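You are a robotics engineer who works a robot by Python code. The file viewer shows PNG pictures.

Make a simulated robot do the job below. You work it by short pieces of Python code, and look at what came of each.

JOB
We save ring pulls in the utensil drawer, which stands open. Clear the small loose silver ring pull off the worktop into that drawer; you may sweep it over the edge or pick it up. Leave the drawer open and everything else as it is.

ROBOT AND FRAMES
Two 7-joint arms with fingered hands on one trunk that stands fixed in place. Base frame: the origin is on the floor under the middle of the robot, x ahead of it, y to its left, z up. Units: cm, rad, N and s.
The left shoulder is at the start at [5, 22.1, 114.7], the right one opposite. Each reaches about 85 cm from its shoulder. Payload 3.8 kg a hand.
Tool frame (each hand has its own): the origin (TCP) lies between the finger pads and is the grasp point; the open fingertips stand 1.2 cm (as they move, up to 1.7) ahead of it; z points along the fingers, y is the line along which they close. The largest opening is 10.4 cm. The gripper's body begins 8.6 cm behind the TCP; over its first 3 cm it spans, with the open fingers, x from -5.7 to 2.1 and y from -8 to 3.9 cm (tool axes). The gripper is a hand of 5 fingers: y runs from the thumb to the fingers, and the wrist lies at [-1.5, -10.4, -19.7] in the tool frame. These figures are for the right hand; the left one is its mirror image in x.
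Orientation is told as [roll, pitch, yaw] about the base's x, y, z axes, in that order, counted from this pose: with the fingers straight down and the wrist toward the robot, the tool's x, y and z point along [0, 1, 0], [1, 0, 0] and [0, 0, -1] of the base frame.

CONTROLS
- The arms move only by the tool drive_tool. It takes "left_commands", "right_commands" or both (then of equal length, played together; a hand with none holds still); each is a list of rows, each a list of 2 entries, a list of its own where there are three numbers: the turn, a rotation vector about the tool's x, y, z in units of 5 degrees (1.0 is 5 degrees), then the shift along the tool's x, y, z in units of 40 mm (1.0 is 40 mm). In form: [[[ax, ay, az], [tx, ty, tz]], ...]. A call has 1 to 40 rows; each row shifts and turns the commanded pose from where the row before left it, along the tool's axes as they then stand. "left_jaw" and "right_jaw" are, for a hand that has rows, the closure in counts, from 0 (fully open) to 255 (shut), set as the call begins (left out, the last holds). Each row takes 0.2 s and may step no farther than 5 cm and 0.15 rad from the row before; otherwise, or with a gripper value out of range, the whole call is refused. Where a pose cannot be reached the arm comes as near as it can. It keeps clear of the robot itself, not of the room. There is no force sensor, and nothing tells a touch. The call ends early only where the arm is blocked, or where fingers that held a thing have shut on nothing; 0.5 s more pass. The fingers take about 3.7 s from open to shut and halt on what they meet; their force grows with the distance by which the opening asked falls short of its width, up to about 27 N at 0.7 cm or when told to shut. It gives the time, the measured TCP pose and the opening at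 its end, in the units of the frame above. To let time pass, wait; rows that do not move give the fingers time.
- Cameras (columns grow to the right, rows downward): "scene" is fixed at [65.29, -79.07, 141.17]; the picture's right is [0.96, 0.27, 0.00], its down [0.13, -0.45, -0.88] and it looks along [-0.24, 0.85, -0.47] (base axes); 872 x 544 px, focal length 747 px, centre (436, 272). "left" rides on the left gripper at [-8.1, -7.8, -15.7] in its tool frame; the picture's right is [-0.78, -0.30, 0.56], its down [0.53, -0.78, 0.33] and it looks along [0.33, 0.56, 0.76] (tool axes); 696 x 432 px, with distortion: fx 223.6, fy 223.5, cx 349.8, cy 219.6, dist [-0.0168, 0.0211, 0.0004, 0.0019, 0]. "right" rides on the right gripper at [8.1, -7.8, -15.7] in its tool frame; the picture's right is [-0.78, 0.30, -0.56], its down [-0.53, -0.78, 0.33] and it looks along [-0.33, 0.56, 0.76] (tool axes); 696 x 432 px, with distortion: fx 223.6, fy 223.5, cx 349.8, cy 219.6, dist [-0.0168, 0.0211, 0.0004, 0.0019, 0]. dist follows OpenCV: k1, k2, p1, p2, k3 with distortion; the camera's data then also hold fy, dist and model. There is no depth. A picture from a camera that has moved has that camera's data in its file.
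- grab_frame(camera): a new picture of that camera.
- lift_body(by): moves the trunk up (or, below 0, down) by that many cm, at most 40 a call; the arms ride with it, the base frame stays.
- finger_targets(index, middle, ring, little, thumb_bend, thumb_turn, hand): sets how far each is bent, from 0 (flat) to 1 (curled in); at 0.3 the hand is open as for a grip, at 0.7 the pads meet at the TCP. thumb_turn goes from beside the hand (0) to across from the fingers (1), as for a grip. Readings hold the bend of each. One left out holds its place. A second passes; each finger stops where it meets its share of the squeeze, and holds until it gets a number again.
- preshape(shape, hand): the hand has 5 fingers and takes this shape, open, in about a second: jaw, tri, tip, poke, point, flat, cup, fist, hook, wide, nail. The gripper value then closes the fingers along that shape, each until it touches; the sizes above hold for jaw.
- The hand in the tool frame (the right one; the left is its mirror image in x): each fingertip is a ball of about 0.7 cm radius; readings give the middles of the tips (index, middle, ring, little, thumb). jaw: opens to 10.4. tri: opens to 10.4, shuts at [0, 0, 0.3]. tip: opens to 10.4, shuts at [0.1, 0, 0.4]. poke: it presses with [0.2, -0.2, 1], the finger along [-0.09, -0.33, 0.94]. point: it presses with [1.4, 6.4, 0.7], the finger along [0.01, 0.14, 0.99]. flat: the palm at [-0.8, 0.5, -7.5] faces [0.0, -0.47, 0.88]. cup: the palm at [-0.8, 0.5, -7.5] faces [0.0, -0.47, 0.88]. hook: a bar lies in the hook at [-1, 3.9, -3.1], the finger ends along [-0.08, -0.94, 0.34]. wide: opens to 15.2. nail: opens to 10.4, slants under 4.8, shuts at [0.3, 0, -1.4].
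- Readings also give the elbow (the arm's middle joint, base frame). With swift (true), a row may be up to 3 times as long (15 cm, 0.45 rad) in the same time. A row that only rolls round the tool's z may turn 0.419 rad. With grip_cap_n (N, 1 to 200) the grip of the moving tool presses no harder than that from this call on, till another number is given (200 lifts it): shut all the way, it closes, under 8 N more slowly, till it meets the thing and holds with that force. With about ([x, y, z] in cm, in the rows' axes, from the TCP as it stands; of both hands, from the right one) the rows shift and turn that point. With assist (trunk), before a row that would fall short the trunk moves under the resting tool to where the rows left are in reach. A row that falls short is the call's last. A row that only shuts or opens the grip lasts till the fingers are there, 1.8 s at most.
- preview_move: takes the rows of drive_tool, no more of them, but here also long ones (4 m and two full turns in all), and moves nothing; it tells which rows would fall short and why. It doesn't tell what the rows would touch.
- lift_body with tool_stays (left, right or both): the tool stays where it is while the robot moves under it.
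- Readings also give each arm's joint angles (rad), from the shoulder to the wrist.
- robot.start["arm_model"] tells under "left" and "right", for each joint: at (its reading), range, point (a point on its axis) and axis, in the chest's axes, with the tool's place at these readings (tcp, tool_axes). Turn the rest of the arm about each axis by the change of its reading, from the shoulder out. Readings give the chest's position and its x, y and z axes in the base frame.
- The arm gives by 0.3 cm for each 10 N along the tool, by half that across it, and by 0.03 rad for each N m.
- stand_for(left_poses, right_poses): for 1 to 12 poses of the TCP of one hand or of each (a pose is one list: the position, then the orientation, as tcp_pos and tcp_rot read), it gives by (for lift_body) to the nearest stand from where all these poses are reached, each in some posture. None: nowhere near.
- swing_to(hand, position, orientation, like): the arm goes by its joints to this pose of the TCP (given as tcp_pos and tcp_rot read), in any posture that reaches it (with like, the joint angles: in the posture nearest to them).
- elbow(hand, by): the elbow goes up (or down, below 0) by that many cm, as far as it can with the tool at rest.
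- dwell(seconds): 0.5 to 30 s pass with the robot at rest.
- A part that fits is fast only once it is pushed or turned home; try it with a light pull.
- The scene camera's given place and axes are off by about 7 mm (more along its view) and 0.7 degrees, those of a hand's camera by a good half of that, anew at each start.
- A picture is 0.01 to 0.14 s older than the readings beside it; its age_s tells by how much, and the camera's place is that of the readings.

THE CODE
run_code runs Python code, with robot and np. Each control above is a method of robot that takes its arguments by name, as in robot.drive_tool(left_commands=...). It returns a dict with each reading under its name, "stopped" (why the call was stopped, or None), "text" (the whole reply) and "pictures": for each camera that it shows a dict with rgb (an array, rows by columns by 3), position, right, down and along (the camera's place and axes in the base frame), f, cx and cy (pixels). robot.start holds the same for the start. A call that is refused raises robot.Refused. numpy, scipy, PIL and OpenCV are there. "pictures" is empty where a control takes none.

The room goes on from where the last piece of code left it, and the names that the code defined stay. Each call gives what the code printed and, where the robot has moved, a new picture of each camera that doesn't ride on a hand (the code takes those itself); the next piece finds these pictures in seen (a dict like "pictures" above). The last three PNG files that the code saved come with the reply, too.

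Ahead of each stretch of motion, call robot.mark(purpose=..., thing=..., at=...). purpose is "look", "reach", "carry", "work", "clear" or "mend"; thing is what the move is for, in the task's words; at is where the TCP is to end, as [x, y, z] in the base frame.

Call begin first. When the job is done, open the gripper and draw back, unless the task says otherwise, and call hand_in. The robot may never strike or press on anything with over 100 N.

Request:
begin()

```text
The code runs in /workdir/runs/start0.
clock: 0.0
left_tcp_pos: [44.72, 12.63, 112.57]
left_tcp_rot: [-0.001, 0.003, -0.002]
left_width: 10.35
left_shape: jaw
left_bend: [0.3, 0.3, 0.3, 0.3, 0.3, 0.97]
left_fingertips: [[-0.57, 5.8, 0.27], [1.1, 5.91, 0.38], [2.86, 6.04, -0.01], [4.27, 5.69, -1.98], [0.0, -5.88, 0.16]]
left_joint angles: [1.606, 0.768, -0.874, 2.138, 1.18, -1.929, 1.11]
left_elbow: [27.77, 40.77, 114.33]
right_tcp_pos: [39.99, -31.8, 107.11]
right_tcp_rot: [0.001, 0.0, 0.0]
right_width: 10.4
right_shape: jaw
right_bend: [0.3, 0.3, 0.3, 0.3, 0.3, 0.97]
right_fingertips: [[0.55, 5.75, 0.37], [-1.09, 5.95, 0.42], [-2.87, 5.9, 0.04], [-4.31, 5.73, -1.97], [0.05, -5.85, 0.19]]
right_joint angles: [0.314, 1.269, 0.389, 2.349, 1.307, -1.686, 0.635]
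right_elbow: [9.09, -50.47, 107.77]
trunk travel left (down, up): [-22.5, 23.1]
chest position: [1.07, -0.04, 115.32]
chest axes: [[0.9901, -0.0002, -0.1406], [0.0002, 1.0, 0.0], [0.1406, -0.0001, 0.9901]]
at 0 s; pictures: scene
```

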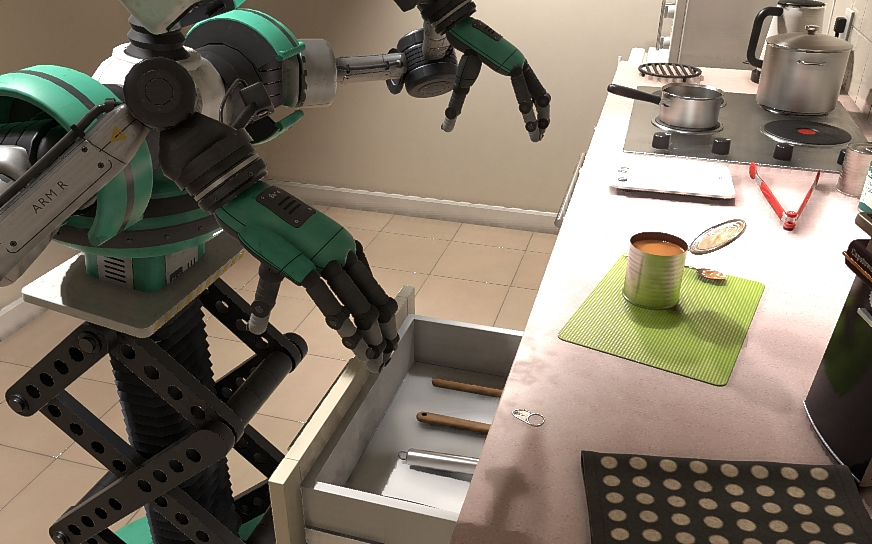

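```python
from PIL import Image
import cv2
P={}
for c in ['scene','left','right']:
    r=robot.grab_frame(camera=c)
    p=r['pictures'][c]; P[c]=p
    print(c,{k:v for k,v in p.items() if k!='rgb'})
Image.fromarray(P['scene']['rgb']).crop((440,340,620,480)).resize((1080,840),Image.BICUBIC).save('s.png')
Image.fromarray(P['left']['rgb']).resize((1392,864),Image.BICUBIC).save('l.png')
Image.fromarray(P['right']['rgb']).resize((1392,864),Image.BICUBIC).save('r.png')
print(robot.start['arm_model'])
print(robot.start.keys())
```

```text
scene {'position': array([ 65.29, -79.07, 141.17]), 'right': array([0.9626, 0.2711, 0.    ]), 'down': array([ 0.1267, -0.4497, -0.8841]), 'along': array([-0.2397,  0.851 , -0.4672]), 'f': 747.3, 'cx': 436.0, 'cy': 272.0, 'age_s': 0.086}
left {'position': array([ 37.03,   4.54, 128.48]), 'right': array([-0.2976, -0.7756, -0.5567]), 'down': array([-0.7772,  0.5354, -0.3305]), 'along': array([ 0.5544,  0.3343, -0.7621]), 'f': 223.6, 'cx': 349.8, 'cy': 219.6, 'fy': 223.5, 'dist': array([-0.0168,  0.0211,  0.0004,  0.0019,  0.    ]), 'model': 'radial', 'age_s': 0.097}
right {'position': array([ 32.24, -23.55, 122.94]), 'right': array([ 0.2952, -0.7763,  0.557 ]), 'down': array([-0.7773, -0.5341, -0.3325]), 'along': array([ 0.5555, -0.3348, -0.7611]), 'f': 223.6, 'cx': 349.8, 'cy': 219.6, 'fy': 223.5, 'dist': array([-0.0168,  0.0211,  0.0004,  0.0019,  0.    ]), 'model': 'radial', 'age_s': 0.082}
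{'left': {'at': [1.60518, 0.76829, -0.87406, 2.13716, 1.18019, -1.92946, 1.1102], 'range': [[-1.15192, 2.96706], [-0.40143, 2.56563], [-2.56563, 2.56563], [0.03491, 2.51327], [-2.86234, 2.86234], [-2.00713, 2.00713], [-3.00197, 3.00197]], 'point': [[3.97, 15.21, 0.02], [3.97, 22.12, 0.02], [10.27, 28.2, 0.24], [26.47, 40.77, 2.7], [29.55, 32.84, 9.51], [30.55, 14.14, 21.63], [34.44, 14.13, 17.74]], 'axis': [[0.0, -1.0, 0.0], [-0.0345, 0.0, 0.9994], [-0.7187, -0.6948, -0.0248], [0.4721, -0.4615, -0.7511], [-0.0451, 0.8383, -0.5434], [-0.6343, -0.4443, -0.6327], [-0.7069, 0.0018, 0.7073]], 'slides': [False, False, False, False, False, False, False], 'tcp': [43.63, 12.6, 3.55], 'tool_axes': [[0.0015, 1.0, -0.0011], [0.9903, -0.0013, 0.1389], [0.1389, -0.0013, -0.9903]]}, 'right': {'at': [0.31329, 1.26798, 0.38851, 2.34834, 1.30673, -1.68616, 0.63495], 'range': [[-1.15192, 2.96706], [-0.40143, 2.56563], [-2.56563, 2.56563], [0.03491, 2.51327], [-2.86234, 2.86234], [-2.00713, 2.00713], [-3.00197, 3.00197]], 'point': [[3.97, -15.2, 0.02], [3.97, -22.1, 0.02], [4.78, -30.47, -2.46], [8.93, -50.31, -6.39], [15.79, -46.38, 1.11], [26.57, -33.23, 15.55], [30.47, -33.24, 11.66]], 'axis': [[0.0, -1.0, 0.0], [-0.9512, 0.0, -0.3084], [0.092, -0.9545, -0.2836], [-0.6328, -0.2759, 0.7235], [0.4834, 0.5892, 0.6475], [0.4188, -0.8051, 0.42], [0.708, -0.0001, -0.7062]], 'slides': [False, False, False, False, False, False, False], 'tcp': [39.69, -31.74, -2.51], 'tool_axes': [[0.0001, 1.0, -0.0001], [0.9901, -0.0001, 0.1405], [0.1405, -0.0001, -0.9901]]}}
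dict_keys(['stopped', 'text', 'clock', 'left_tcp_pos', 'left_tcp_rot', 'left_width', 'left_shape', 'left_bend', 'left_fingertips', 'left_joint angles', 'left_elbow', 'right_tcp_pos', 'right_tcp_rot', 'right_width', 'right_shape', 'right_bend', 'right_fingertips', 'right_joint angles', 'right_elbow', 'trunk travel left (down, up)', 'chest position', 'chest axes', 'pictures', 'arm_model'])
at 0 s; pictures: s.png, l.png, r.png
```

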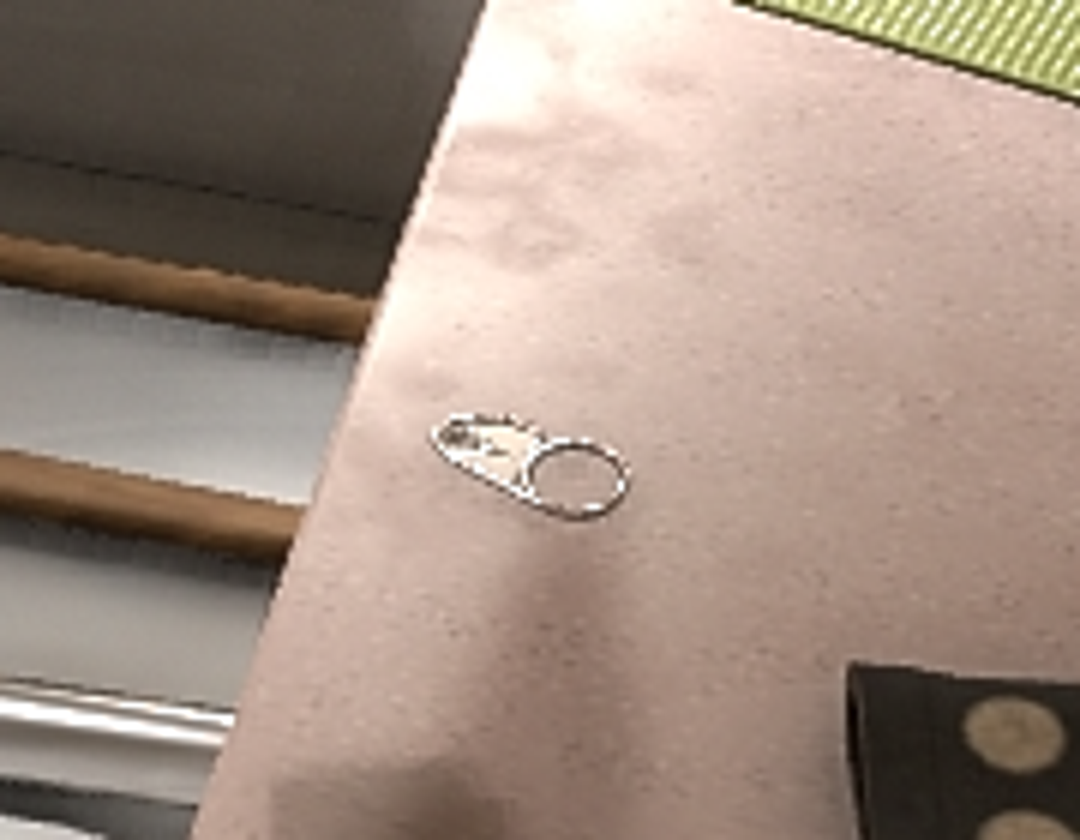

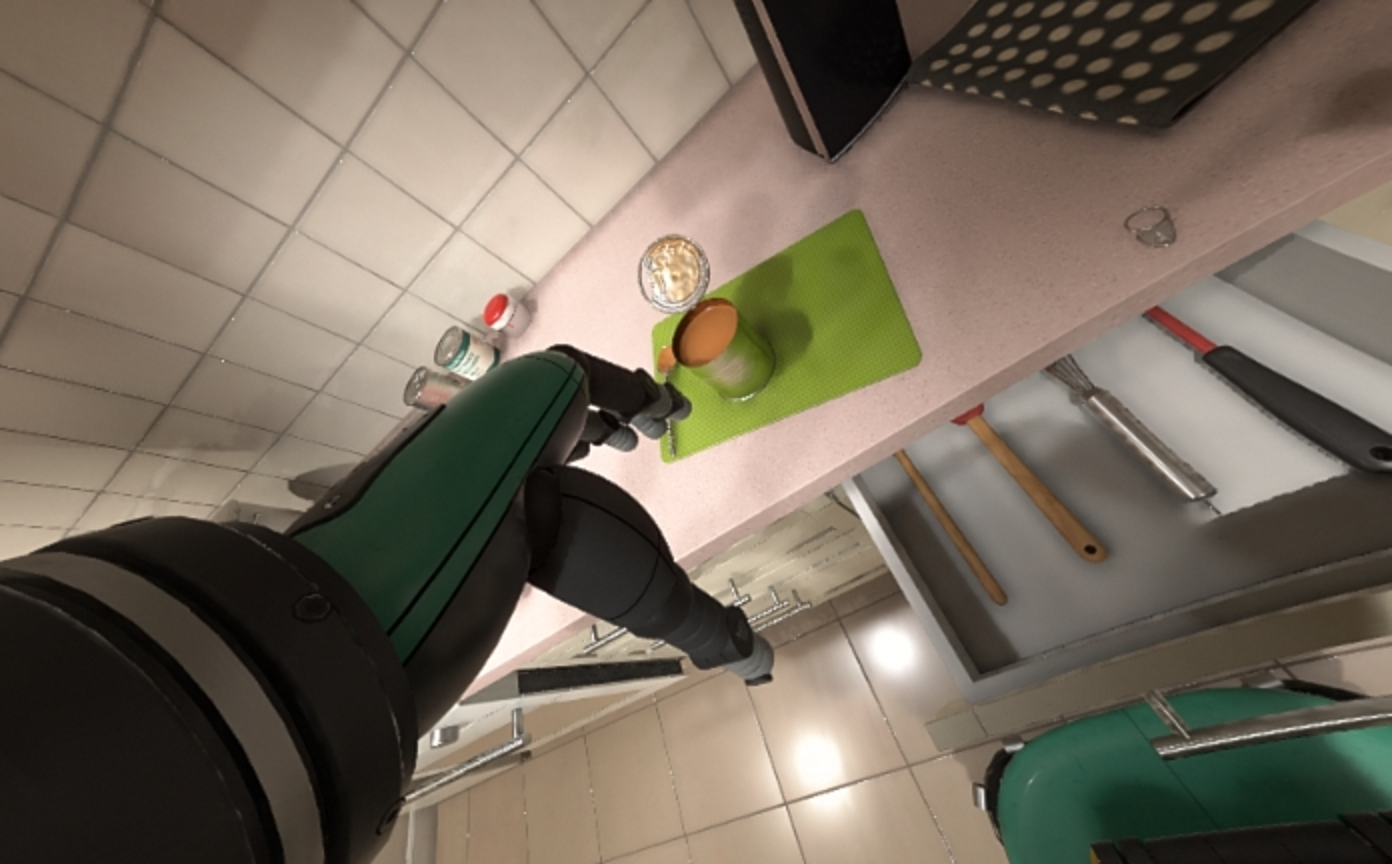

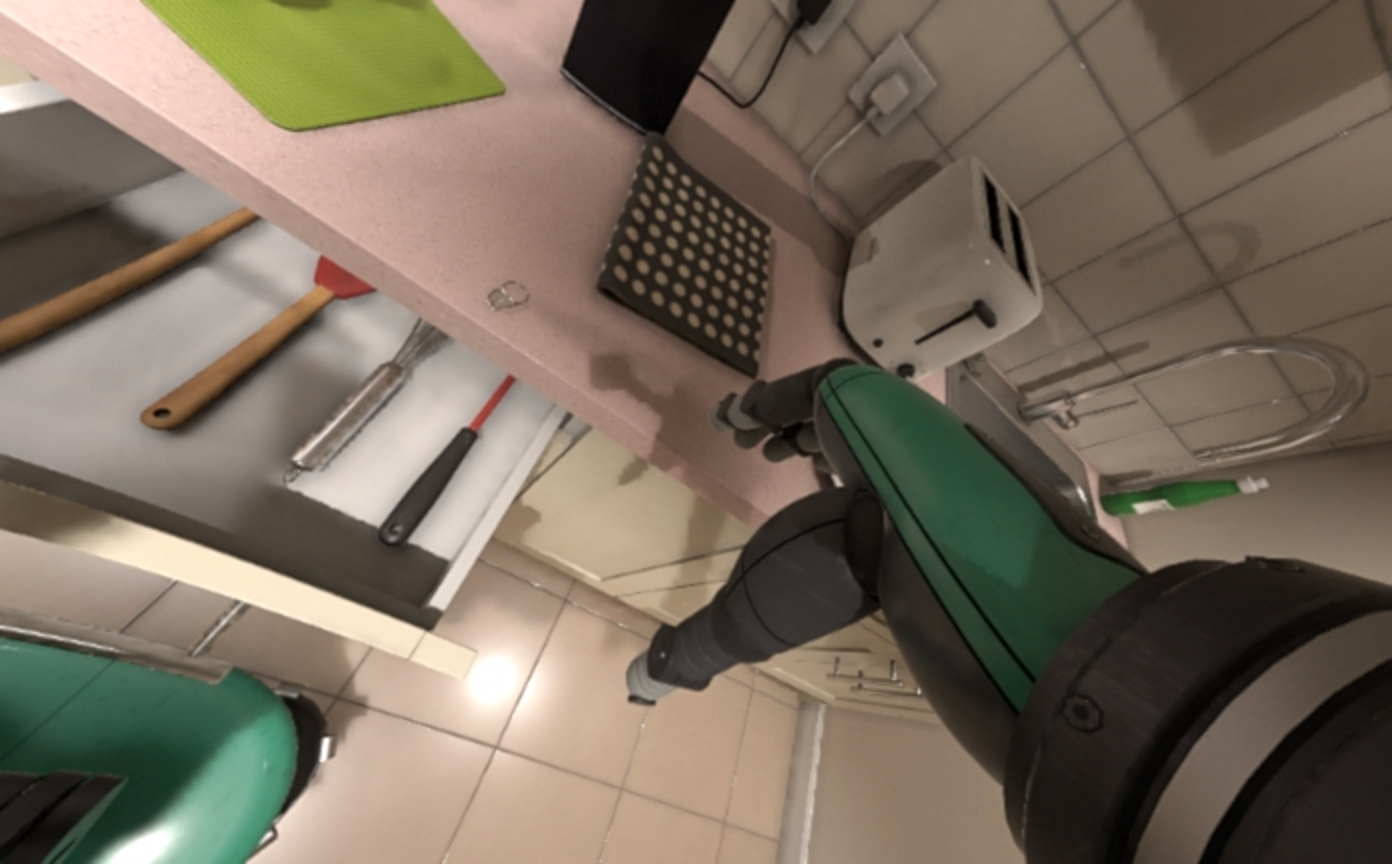

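```python
def ray(p,u,v):
    if 'dist' in p:
        K=np.array([[p['f'],0,p['cx']],[0,p['fy'],p['cy']],[0,0,1]])
        x,y=cv2.undistortPoints(np.array([[[u,v]]],float),K,np.array(p['dist'])).ravel()
    else:
        x,y=(u-p['cx'])/p['f'],(v-p['cy'])/p['f']
    d=x*np.array(p['right'])+y*np.array(p['down'])+np.array(p['along'])
    return np.array(p['position'],float),d/np.linalg.norm(d)
def proj(p,X):
    d=np.array(X,float)-p['position']
    c=np.array([d@p['right'],d@p['down'],d@p['along']])
    if 'dist' in p:
        K=np.array([[p['f'],0,p['cx']],[0,p['fy'],p['cy']],[0,0,1]])
        return cv2.projectPoints(c[None],np.zeros(3),np.zeros(3),K,np.array(p['dist']))[0].ravel()
    return np.array([p['cx']+p['f']*c[0]/c[2],p['cy']+p['f']*c[1]/c[2]])
def tri(rs):
    A=np.zeros((3,3));b=np.zeros(3)
    for o,d in rs:
        M=np.eye(3)-np.outer(d,d);A+=M;b+=M@o
    X=np.linalg.solve(A,b)
    return X,[round(float(np.linalg.norm(np.cross(X-o,d))),2) for o,d in rs]
def onz(p,u,v,z):
    o,d=ray(p,u,v);return o+d*(z-o[2])/d[2]
def crop(p,box,s,name):
    im=Image.fromarray(p['rgb']).crop(box);im.resize((im.width*s,im.height*s),Image.BICUBIC).save(name)
np.set_printoptions(precision=2,suppress=True)
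for n,s,l,r in [('ring',(528.5,417.5),(1152,226),(508,296)),('matA',(559,337),(921,362),(287,130)),('matB',(725,385),(860,209),(505,92)),('cloth',(581.5,450.5),(1166,131),(597,288))]:
    rs=[ray(P['scene'],*s),ray(P['left'],l[0]/2,l[1]/2),ray(P['right'],r[0]/2,r[1]/2)]
    print(n,tri(rs),tri(rs[1:]),tri(rs[::2]))
crop(P['left'],(540,85,620,145),12,'l.png');crop(P['right'],(215,120,295,180),12,'r.png')
```

```text
ring (array([ 57.2 , -17.33,  91.11]), [0.76, 0.32, 0.64]) (array([ 56.76, -17.47,  91.14]), [0.32, 0.32]) (array([ 57.38, -16.94,  90.69]), [0.63, 0.63])
matA (array([58.14, -0.56, 90.76]), [0.83, 0.46, 0.54]) (array([57.48, -0.84, 91.05]), [0.2, 0.2]) (array([58.5 ,  0.32, 90.17]), [0.55, 0.55])
matB (array([77.42, -5.51, 90.91]), [0.61, 0.42, 0.58]) (array([76.43, -5.67, 91.36]), [0.31, 0.31]) (array([77.85, -4.8 , 90.43]), [0.43, 0.43])
cloth (array([ 63.02, -22.26,  91.94]), [0.94, 0.33, 0.63]) (array([ 62.8 , -22.55,  91.55]), [0.14, 0.14]) (array([ 63.24, -22.11,  91.84]), [0.77, 0.77])
at 0 s; pictures: l.png, r.png
```

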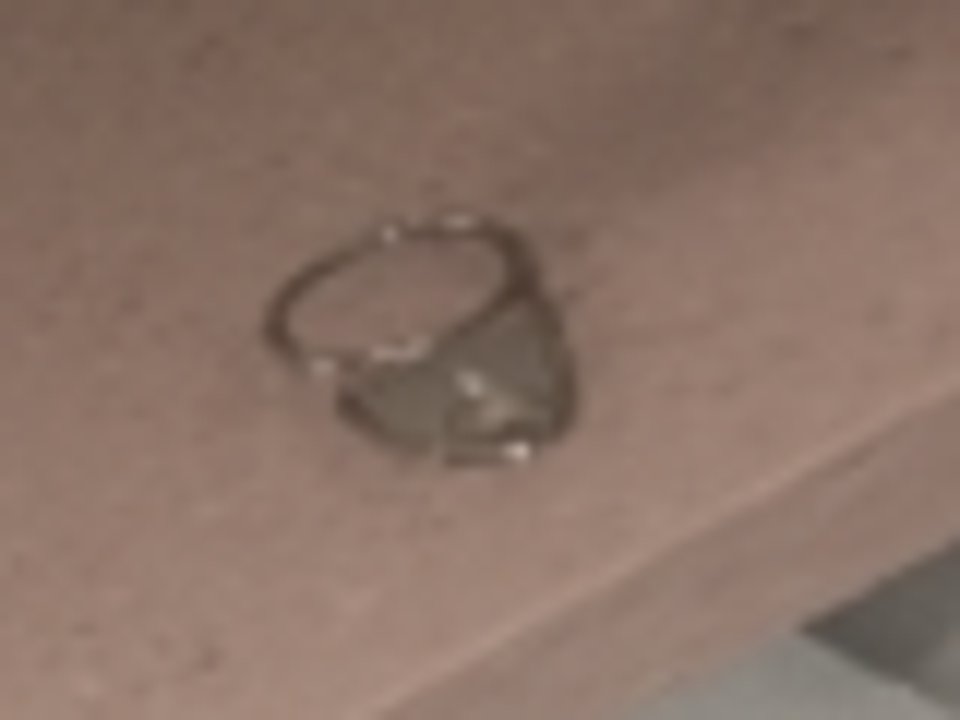

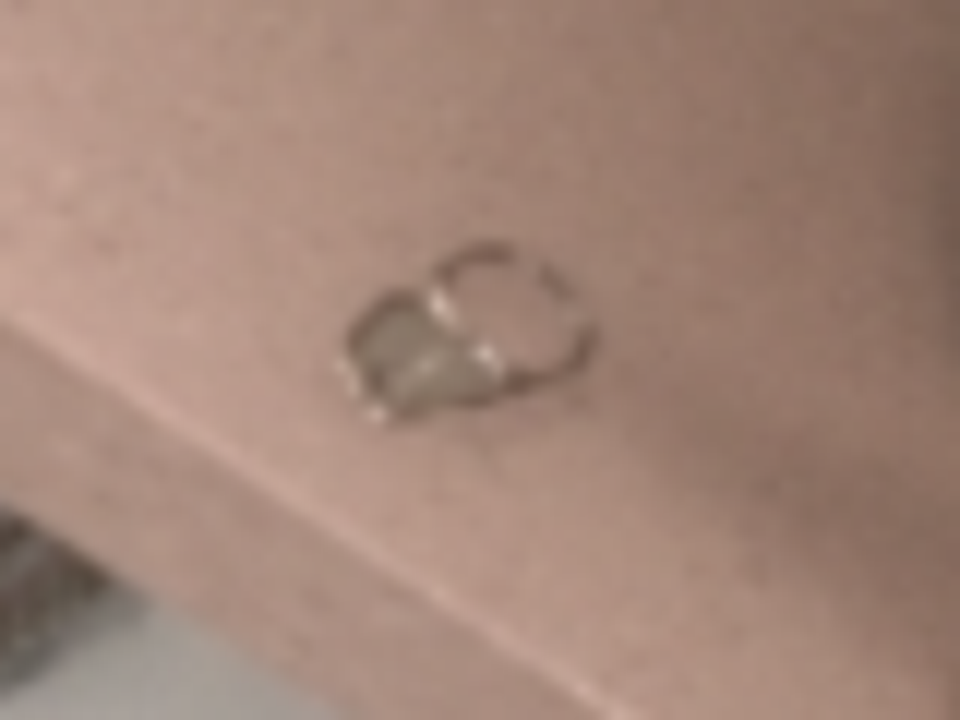

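```python
def projN(p,X):
    d=X-np.array(p['position'])
    c=np.stack([d@p['right'],d@p['down'],d@p['along']],-1)
    x=c[...,0]/c[...,2];y=c[...,1]/c[...,2]
    if 'dist' in p:
        k1,k2,p1,p2,k3=p['dist'];r2=x*x+y*y;R=1+k1*r2+k2*r2*r2
        x,y=x*R+2*p1*x*y+p2*(r2+2*x*x),y*R+p1*(r2+2*y*y)+2*p2*x*y
    u=p['cx']+p['f']*x;v=p['cy']+p.get('fy',p['f'])*y
    u[c[...,2]<=0]=-1
    return u,v
def ortho(p,z,x0,x1,y0,y1,s,grid=5):
    xs=x1-np.arange(int((x1-x0)*s))/s; ys=y1-np.arange(int((y1-y0)*s))/s
    X,Y=np.meshgrid(xs,ys,indexing='ij')
    u,v=projN(p,np.stack([X,Y,np.full_like(X,z)],-1))
    im=cv2.remap(p['rgb'],u.astype('f4'),v.astype('f4'),cv2.INTER_CUBIC).copy()
    for x in range(int(np.ceil(x0/grid))*grid,int(x1)+1,grid):
        r=int((x1-x)*s);cv2.line(im,(0,r),(12,r),(0,255,255),1);cv2.putText(im,str(x),(14,r+4),0,0.4,(0,255,255))
        for y in range(int(np.ceil(y0/grid))*grid,int(y1)+1,grid):
            cv2.circle(im,(int((y1-y)*s),r),1,(0,255,255),-1)
    for y in range(int(np.ceil(y0/grid))*grid,int(y1)+1,grid):
        c=int((y1-y)*s);cv2.line(im,(c,0),(c,10),(0,255,255),1);cv2.putText(im,str(y),(c-12,22),0,0.4,(0,255,255))
    return im
Image.fromarray(np.hstack([ortho(P[c],91,48,72,-28,-6,22) for c in P])).save('o.png')
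# drawer rim corners
for n,s,l,r in [('inner front left',(413,319),(975,680),None),('inner front right',(305,484),None,(428,606)),('front panel right outer',(270,482),None,(467,679)),('spat hole',(424,416),(1090,549),(161,412))]:
    rs=[ray(P['scene'],*s)]
    if l: rs.append(ray(P['left'],l[0]/2,l[1]/2))
    if r: rs.append(ray(P['right'],r[0]/2,r[1]/2))
    print(n,tri(rs))
Image.fromarray(np.hstack([ortho(P[c],84,25,65,-35,15,10) for c in P])).save('o2.png')
```

```text
inner front left (array([36.06,  9.82, 83.97]), [0.67, 0.67])
inner front right (array([ 35.23, -25.29,  83.82]), [0.37, 0.37])
front panel right outer (array([ 32.7 , -29.31,  87.14]), [1.1, 1.1])
spat hole (array([41.25, -3.18, 77.1 ]), [0.97, 0.36, 0.79])
at 0 s; pictures: o.png, o2.png
```

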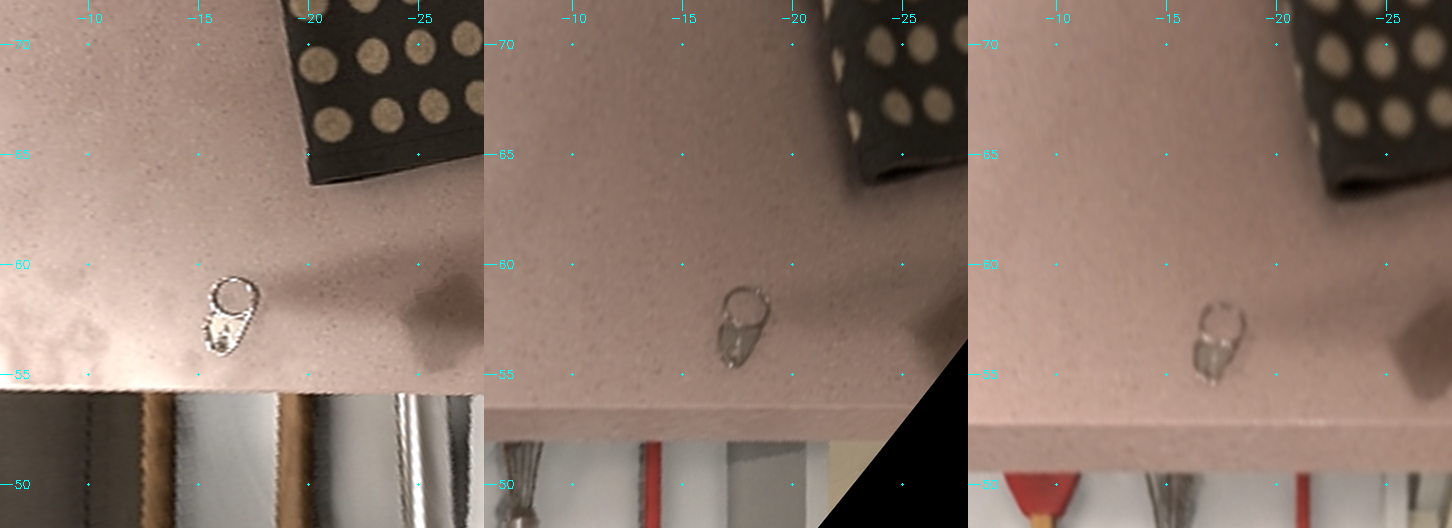

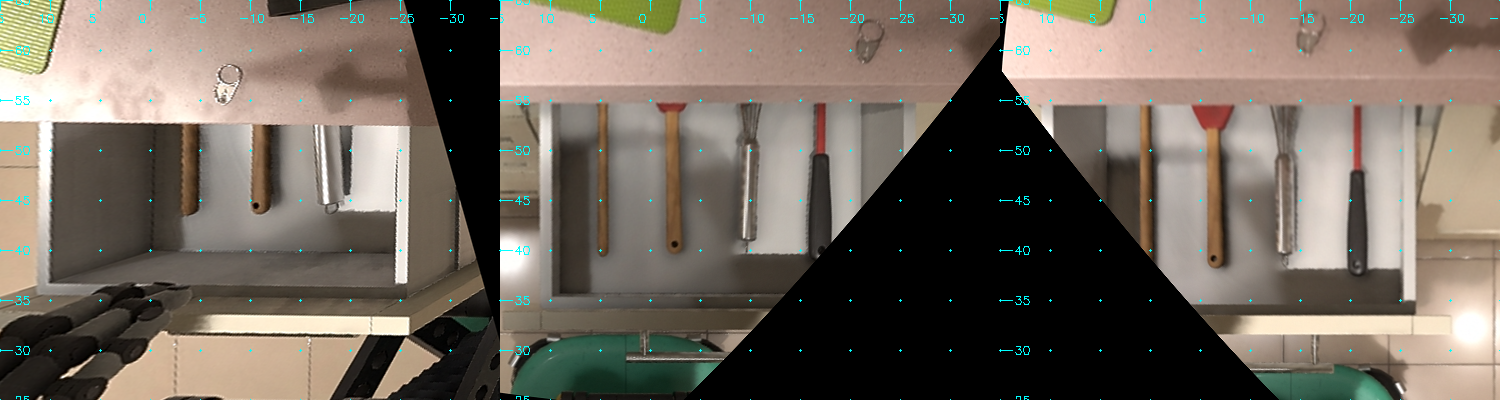

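```python
from scipy.spatial.transform import Rotation as Ro
R0=np.array([[0,1,0],[1,0,0],[0,0,-1]],float).T
def Rof(rpy): return Ro.from_euler('xyz',rpy).as_matrix()@R0
cmd={'p':np.array(robot.start['right_tcp_pos'],float),'R':Rof(robot.start['right_tcp_rot'])}
def rows_for(poses):
    p,R=cmd['p'],cmd['R'];rows=[]
    for q,S in poses:
        rows.append([(Ro.from_matrix(R.T@S).as_rotvec()/np.radians(5)).tolist(),(R.T@(q-p)/4).tolist()]);p,R=q,S
    return rows
def line(q,S,n):
    p,R=cmd['p'],cmd['R'];w=Ro.from_matrix(R.T@S).as_rotvec();out=[]
    for i in range(1,n+1):
        t=i/n;s=t*t*(3-2*t)
        out.append((p+(np.array(q)-p)*s,R@Ro.from_rotvec(w*s).as_matrix()))
    return out
def show(r):
    print(r['stopped'],r['clock'],'cmd',cmd['p'],'tcp',r['right_tcp_pos'],r['right_tcp_rot'],'bend',r['right_bend'])
    print('tips tool',r['right_fingertips'])
    print('tips base',np.array(r['right_tcp_pos'])+np.array(r['right_fingertips'])@Rof(r['right_tcp_rot']).T)
def run(poses,**k):
    r=robot.drive_tool(right_commands=rows_for(poses),**k)
    cmd['p'],cmd['R']=poses[-1];show(r);return r
Rs=Rof([0,0,-0.17]);tipT=np.array([-0.27,5.87,0.38])
q=np.array([60.4,-18.1,91+0.7+3.0])-Rs@tipT
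poses=line(q,Rs,10)
end=np.array([51.5,-16.6,91.7])-Rs@tipT
pv=robot.preview_move(right_commands=rows_for(poses+[(q-[0,0,3],Rs),(end,Rs),(end+[-2,0,12],Rs)]))
print(q,pv['text'])
```

```text
[ 54.66 -16.84  95.08] every row is in reach
right fingertips at the last pose, as now bent (base frame): [[49.6, -15.7, 103.8], [49.4, -17.4, 103.7], [49.1, -19.0, 104.1], [48.7, -20.5, 106.0], [38.0, -14.3, 103.9]]
at 0 s; pictures: scene
```

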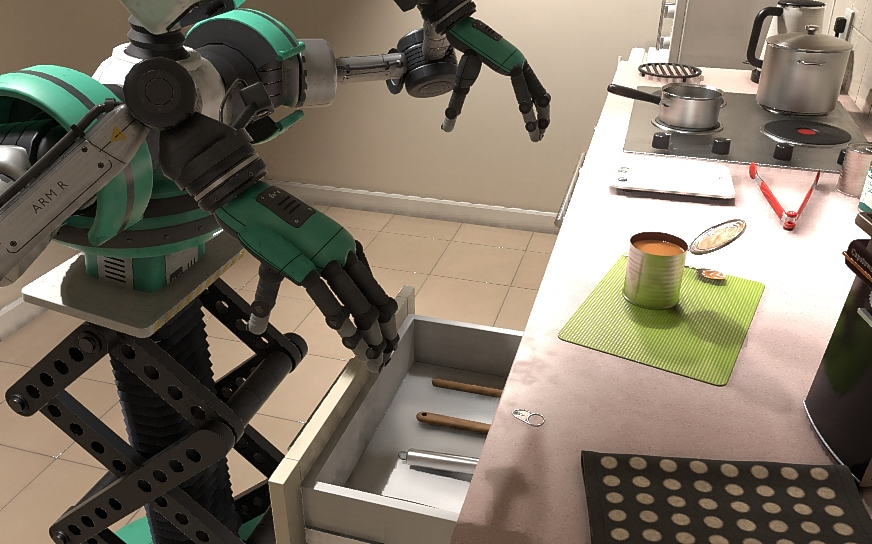

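```python
robot.mark(purpose='reach',thing='ring pull',at=q.tolist())
r1=run(poses)
Q={c:robot.grab_frame(camera=c)['pictures'][c] for c in ['scene','left','right']}
crop(Q['right'],(0,0,696,432),2,'r.png');crop(Q['left'],(0,0,696,432),2,'l.png')
Image.fromarray(np.hstack([ortho(p,91,48,72,-28,-6,22) for p in [Q['left'],P['right'],Q['right']]])).save('o.png')
```

```text
None 2.8 cmd [ 54.66 -16.84  95.08] tcp [54.76, -16.73, 95.17] [-0.001, 0.0, -0.17] bend [0.3, 0.3, 0.3, 0.3, 0.3, 0.97]
tips tool [[0.55, 5.75, 0.37], [-1.09, 5.95, 0.42], [-2.87, 5.9, 0.04], [-4.31, 5.73, -1.97], [0.05, -5.85, 0.19]]
tips base [[ 60.52 -17.16  94.8 ]
 [ 60.44 -18.81  94.75]
 [ 60.09 -20.56  95.13]
 [ 59.68 -21.95  97.14]
 [ 49.   -15.69  94.98]]
at 3 s; pictures: scene, r.png, l.png, o.png
```

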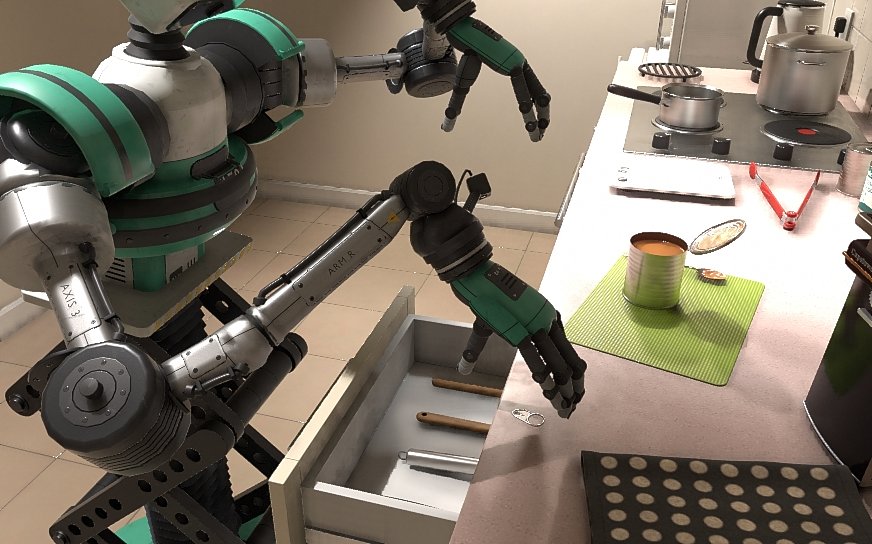

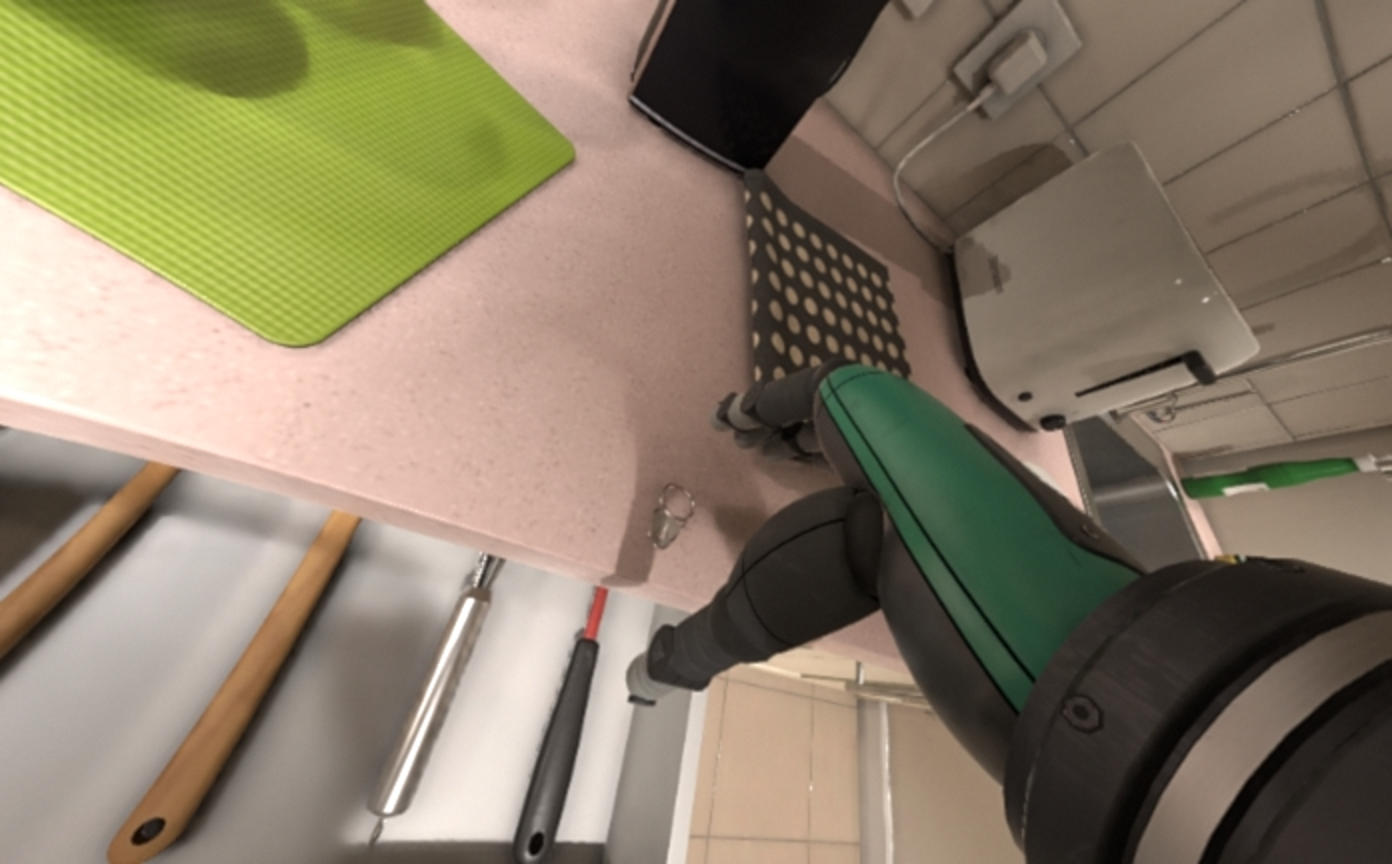

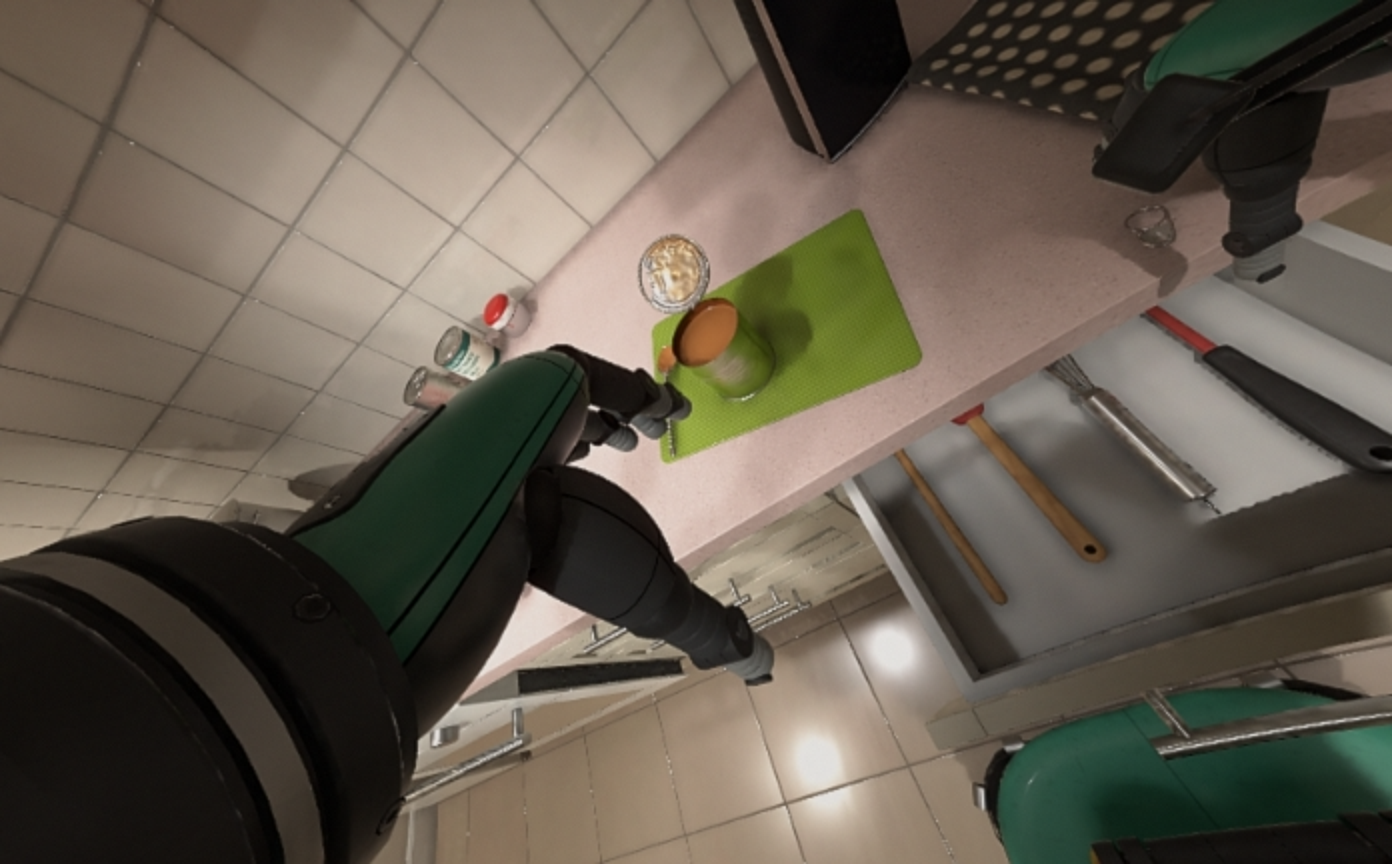

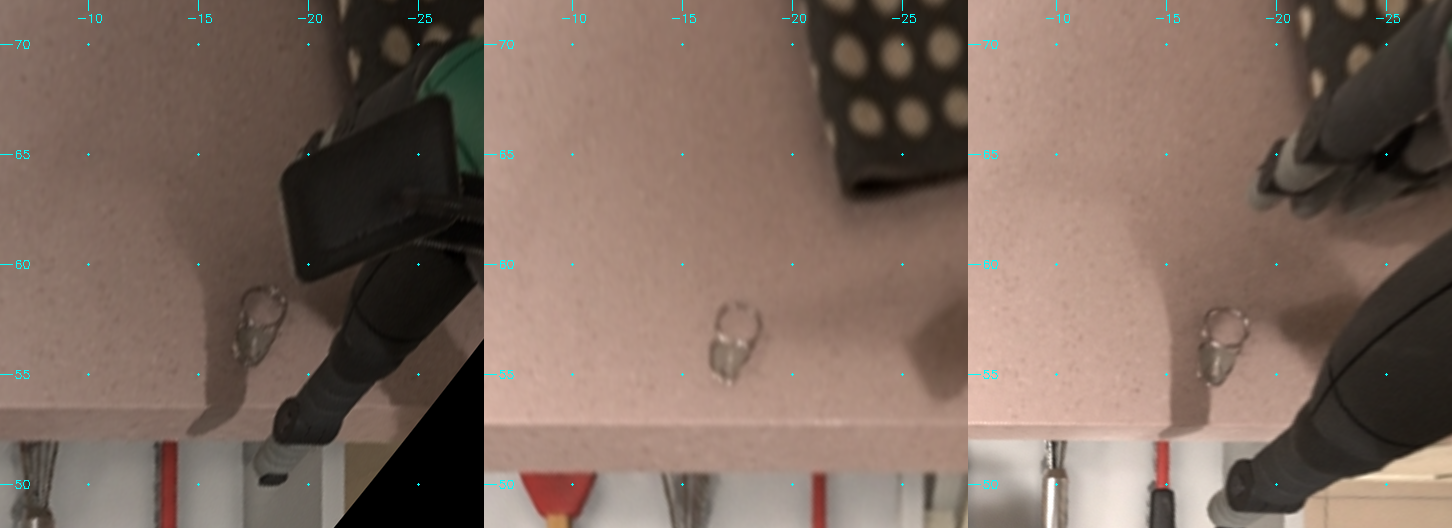

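```python
tb=np.array(r1['right_tcp_pos'])+np.array(r1['right_fingertips'])@Rof(r1['right_tcp_rot']).T
def over(p,box,s,pts,name):
    im=np.array(Image.fromarray(p['rgb']).crop(box).resize(((box[2]-box[0])*s,(box[3]-box[1])*s),Image.BICUBIC))
    im=(255*(im/255.)**0.75).astype('u1')
    for X in pts:
        u,v=proj(p,X);cv2.circle(im,(int((u+.5-box[0])*s),int((v+.5-box[1])*s)),3,(0,255,255),-1)
    Image.fromarray(im).save(name)
over(Q['right'],(290,180,430,365),6,tb,'r.png')
over(Q['scene'],(445,320,605,440),7,tb,'s.png')
for z in [90.4,90.7,91,91.3,91.6]:
    a=ortho(P['right'],z,53.5,60,-20,-14.5,30,grid=1000);b=ortho(Q['right'],z,53.5,60,-20,-14.5,30,grid=1000)
    f=lambda i:(lambda g:cv2.GaussianBlur(g,(0,0),2)-cv2.GaussianBlur(g,(0,0),12))(i[...,0].astype('f4'))
    m=cv2.matchTemplate(f(a),f(b)[35:-20,22:-45],cv2.TM_CCOEFF_NORMED);_,mx,_,l=cv2.minMaxLoc(m)
    print(z,mx,(l[1]-35)/30,(l[0]-22)/30)
print(tri([ray(P['right'],505/2,91/2),ray(Q['right'],575/2,156/2)]))
```

```text
90.4 0.4217272698879242 -0.43333333333333335 -0.6
90.7 0.4515891373157501 -0.26666666666666666 -0.36666666666666664
91 0.47641894221305847 -0.16666666666666666 -0.16666666666666666
91.3 0.47890087962150574 -0.03333333333333333 0.06666666666666667
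91.6 0.4868365526199341 0.1 0.26666666666666666
(array([75.59, -5.83, 91.58]), [0.08, 0.08])
at 3 s; pictures: r.png, s.png
```

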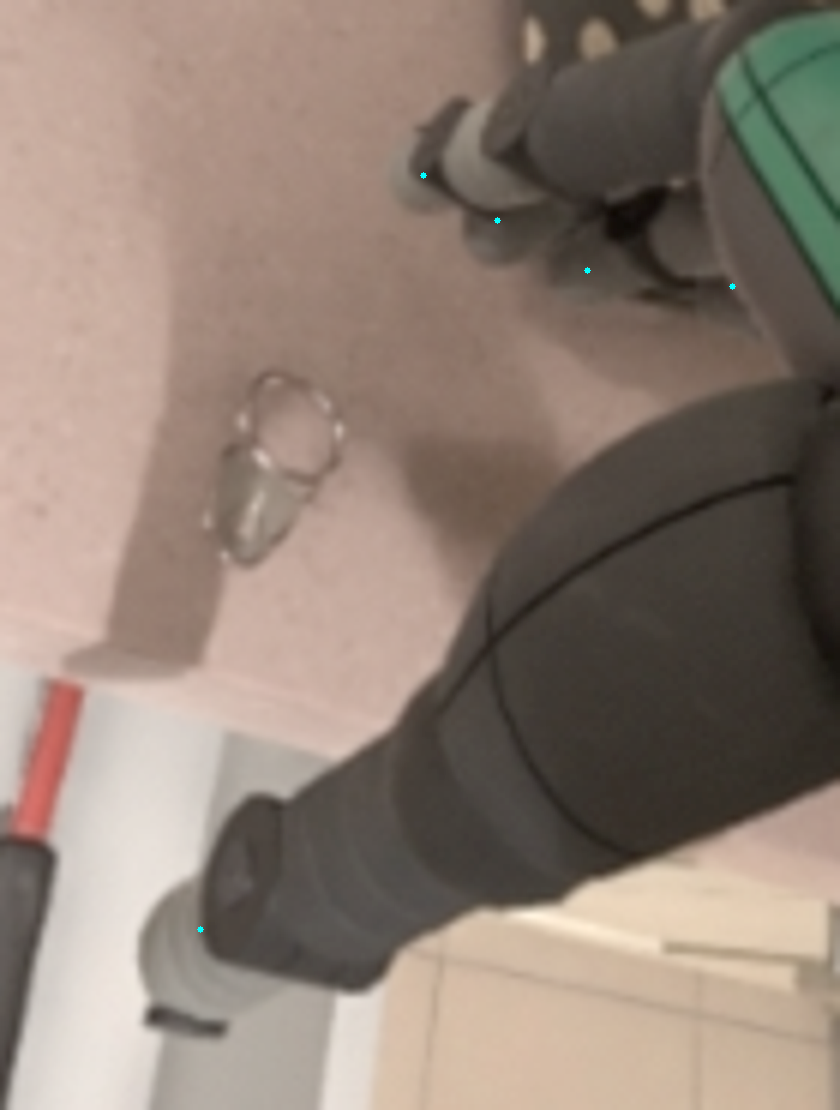

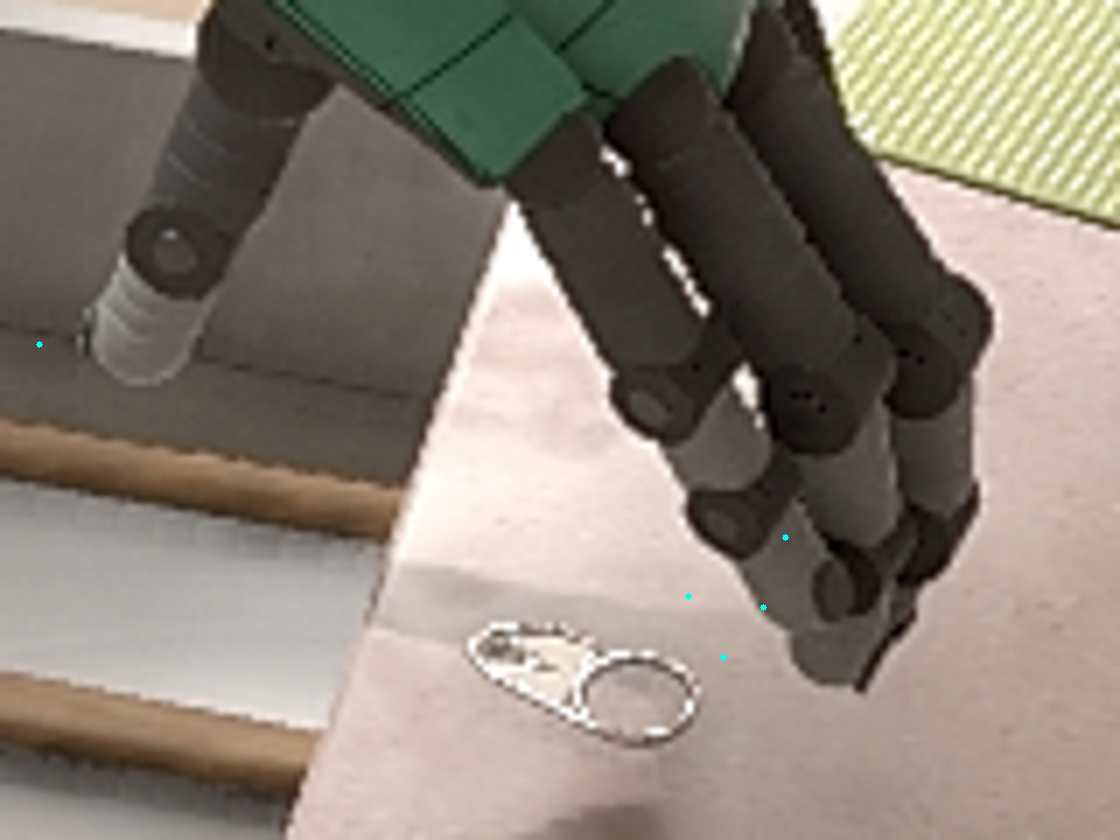

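```python
q2=np.array([54.2,-16.75,92.15])
robot.mark(purpose='reach',thing='ring pull',at=q2.tolist())
r2=run(line(q2,Rs,5))
def tips(r): return np.array(r['right_tcp_pos'])+np.array(r['right_fingertips'])@Rof(r['right_tcp_rot']).T
S={c:robot.grab_frame(camera=c)['pictures'][c] for c in ['scene','left','right']}
over(S['right'],(310,175,430,285),9,tips(r2),'r.png')
over(S['scene'],(490,380,610,470),9,[],'s.png')
over(S['left'],(510,50,630,140),9,tips(r2),'l.png')
```

```text
None 4.3 cmd [ 54.2  -16.75  92.15] tcp [54.19, -16.73, 92.28] [-0.003, 0.0, -0.172] bend [0.3, 0.3, 0.3, 0.3, 0.3, 0.97]
tips tool [[0.55, 5.75, 0.37], [-1.09, 5.95, 0.42], [-2.87, 5.9, 0.04], [-4.31, 5.73, -1.97], [0.05, -5.85, 0.19]]
tips base [[ 59.95 -17.17  91.91]
 [ 59.87 -18.82  91.86]
 [ 59.51 -20.57  92.25]
 [ 59.1  -21.95  94.26]
 [ 48.43 -15.68  92.09]]
at 4 s; pictures: scene, r.png, s.png, l.png
```

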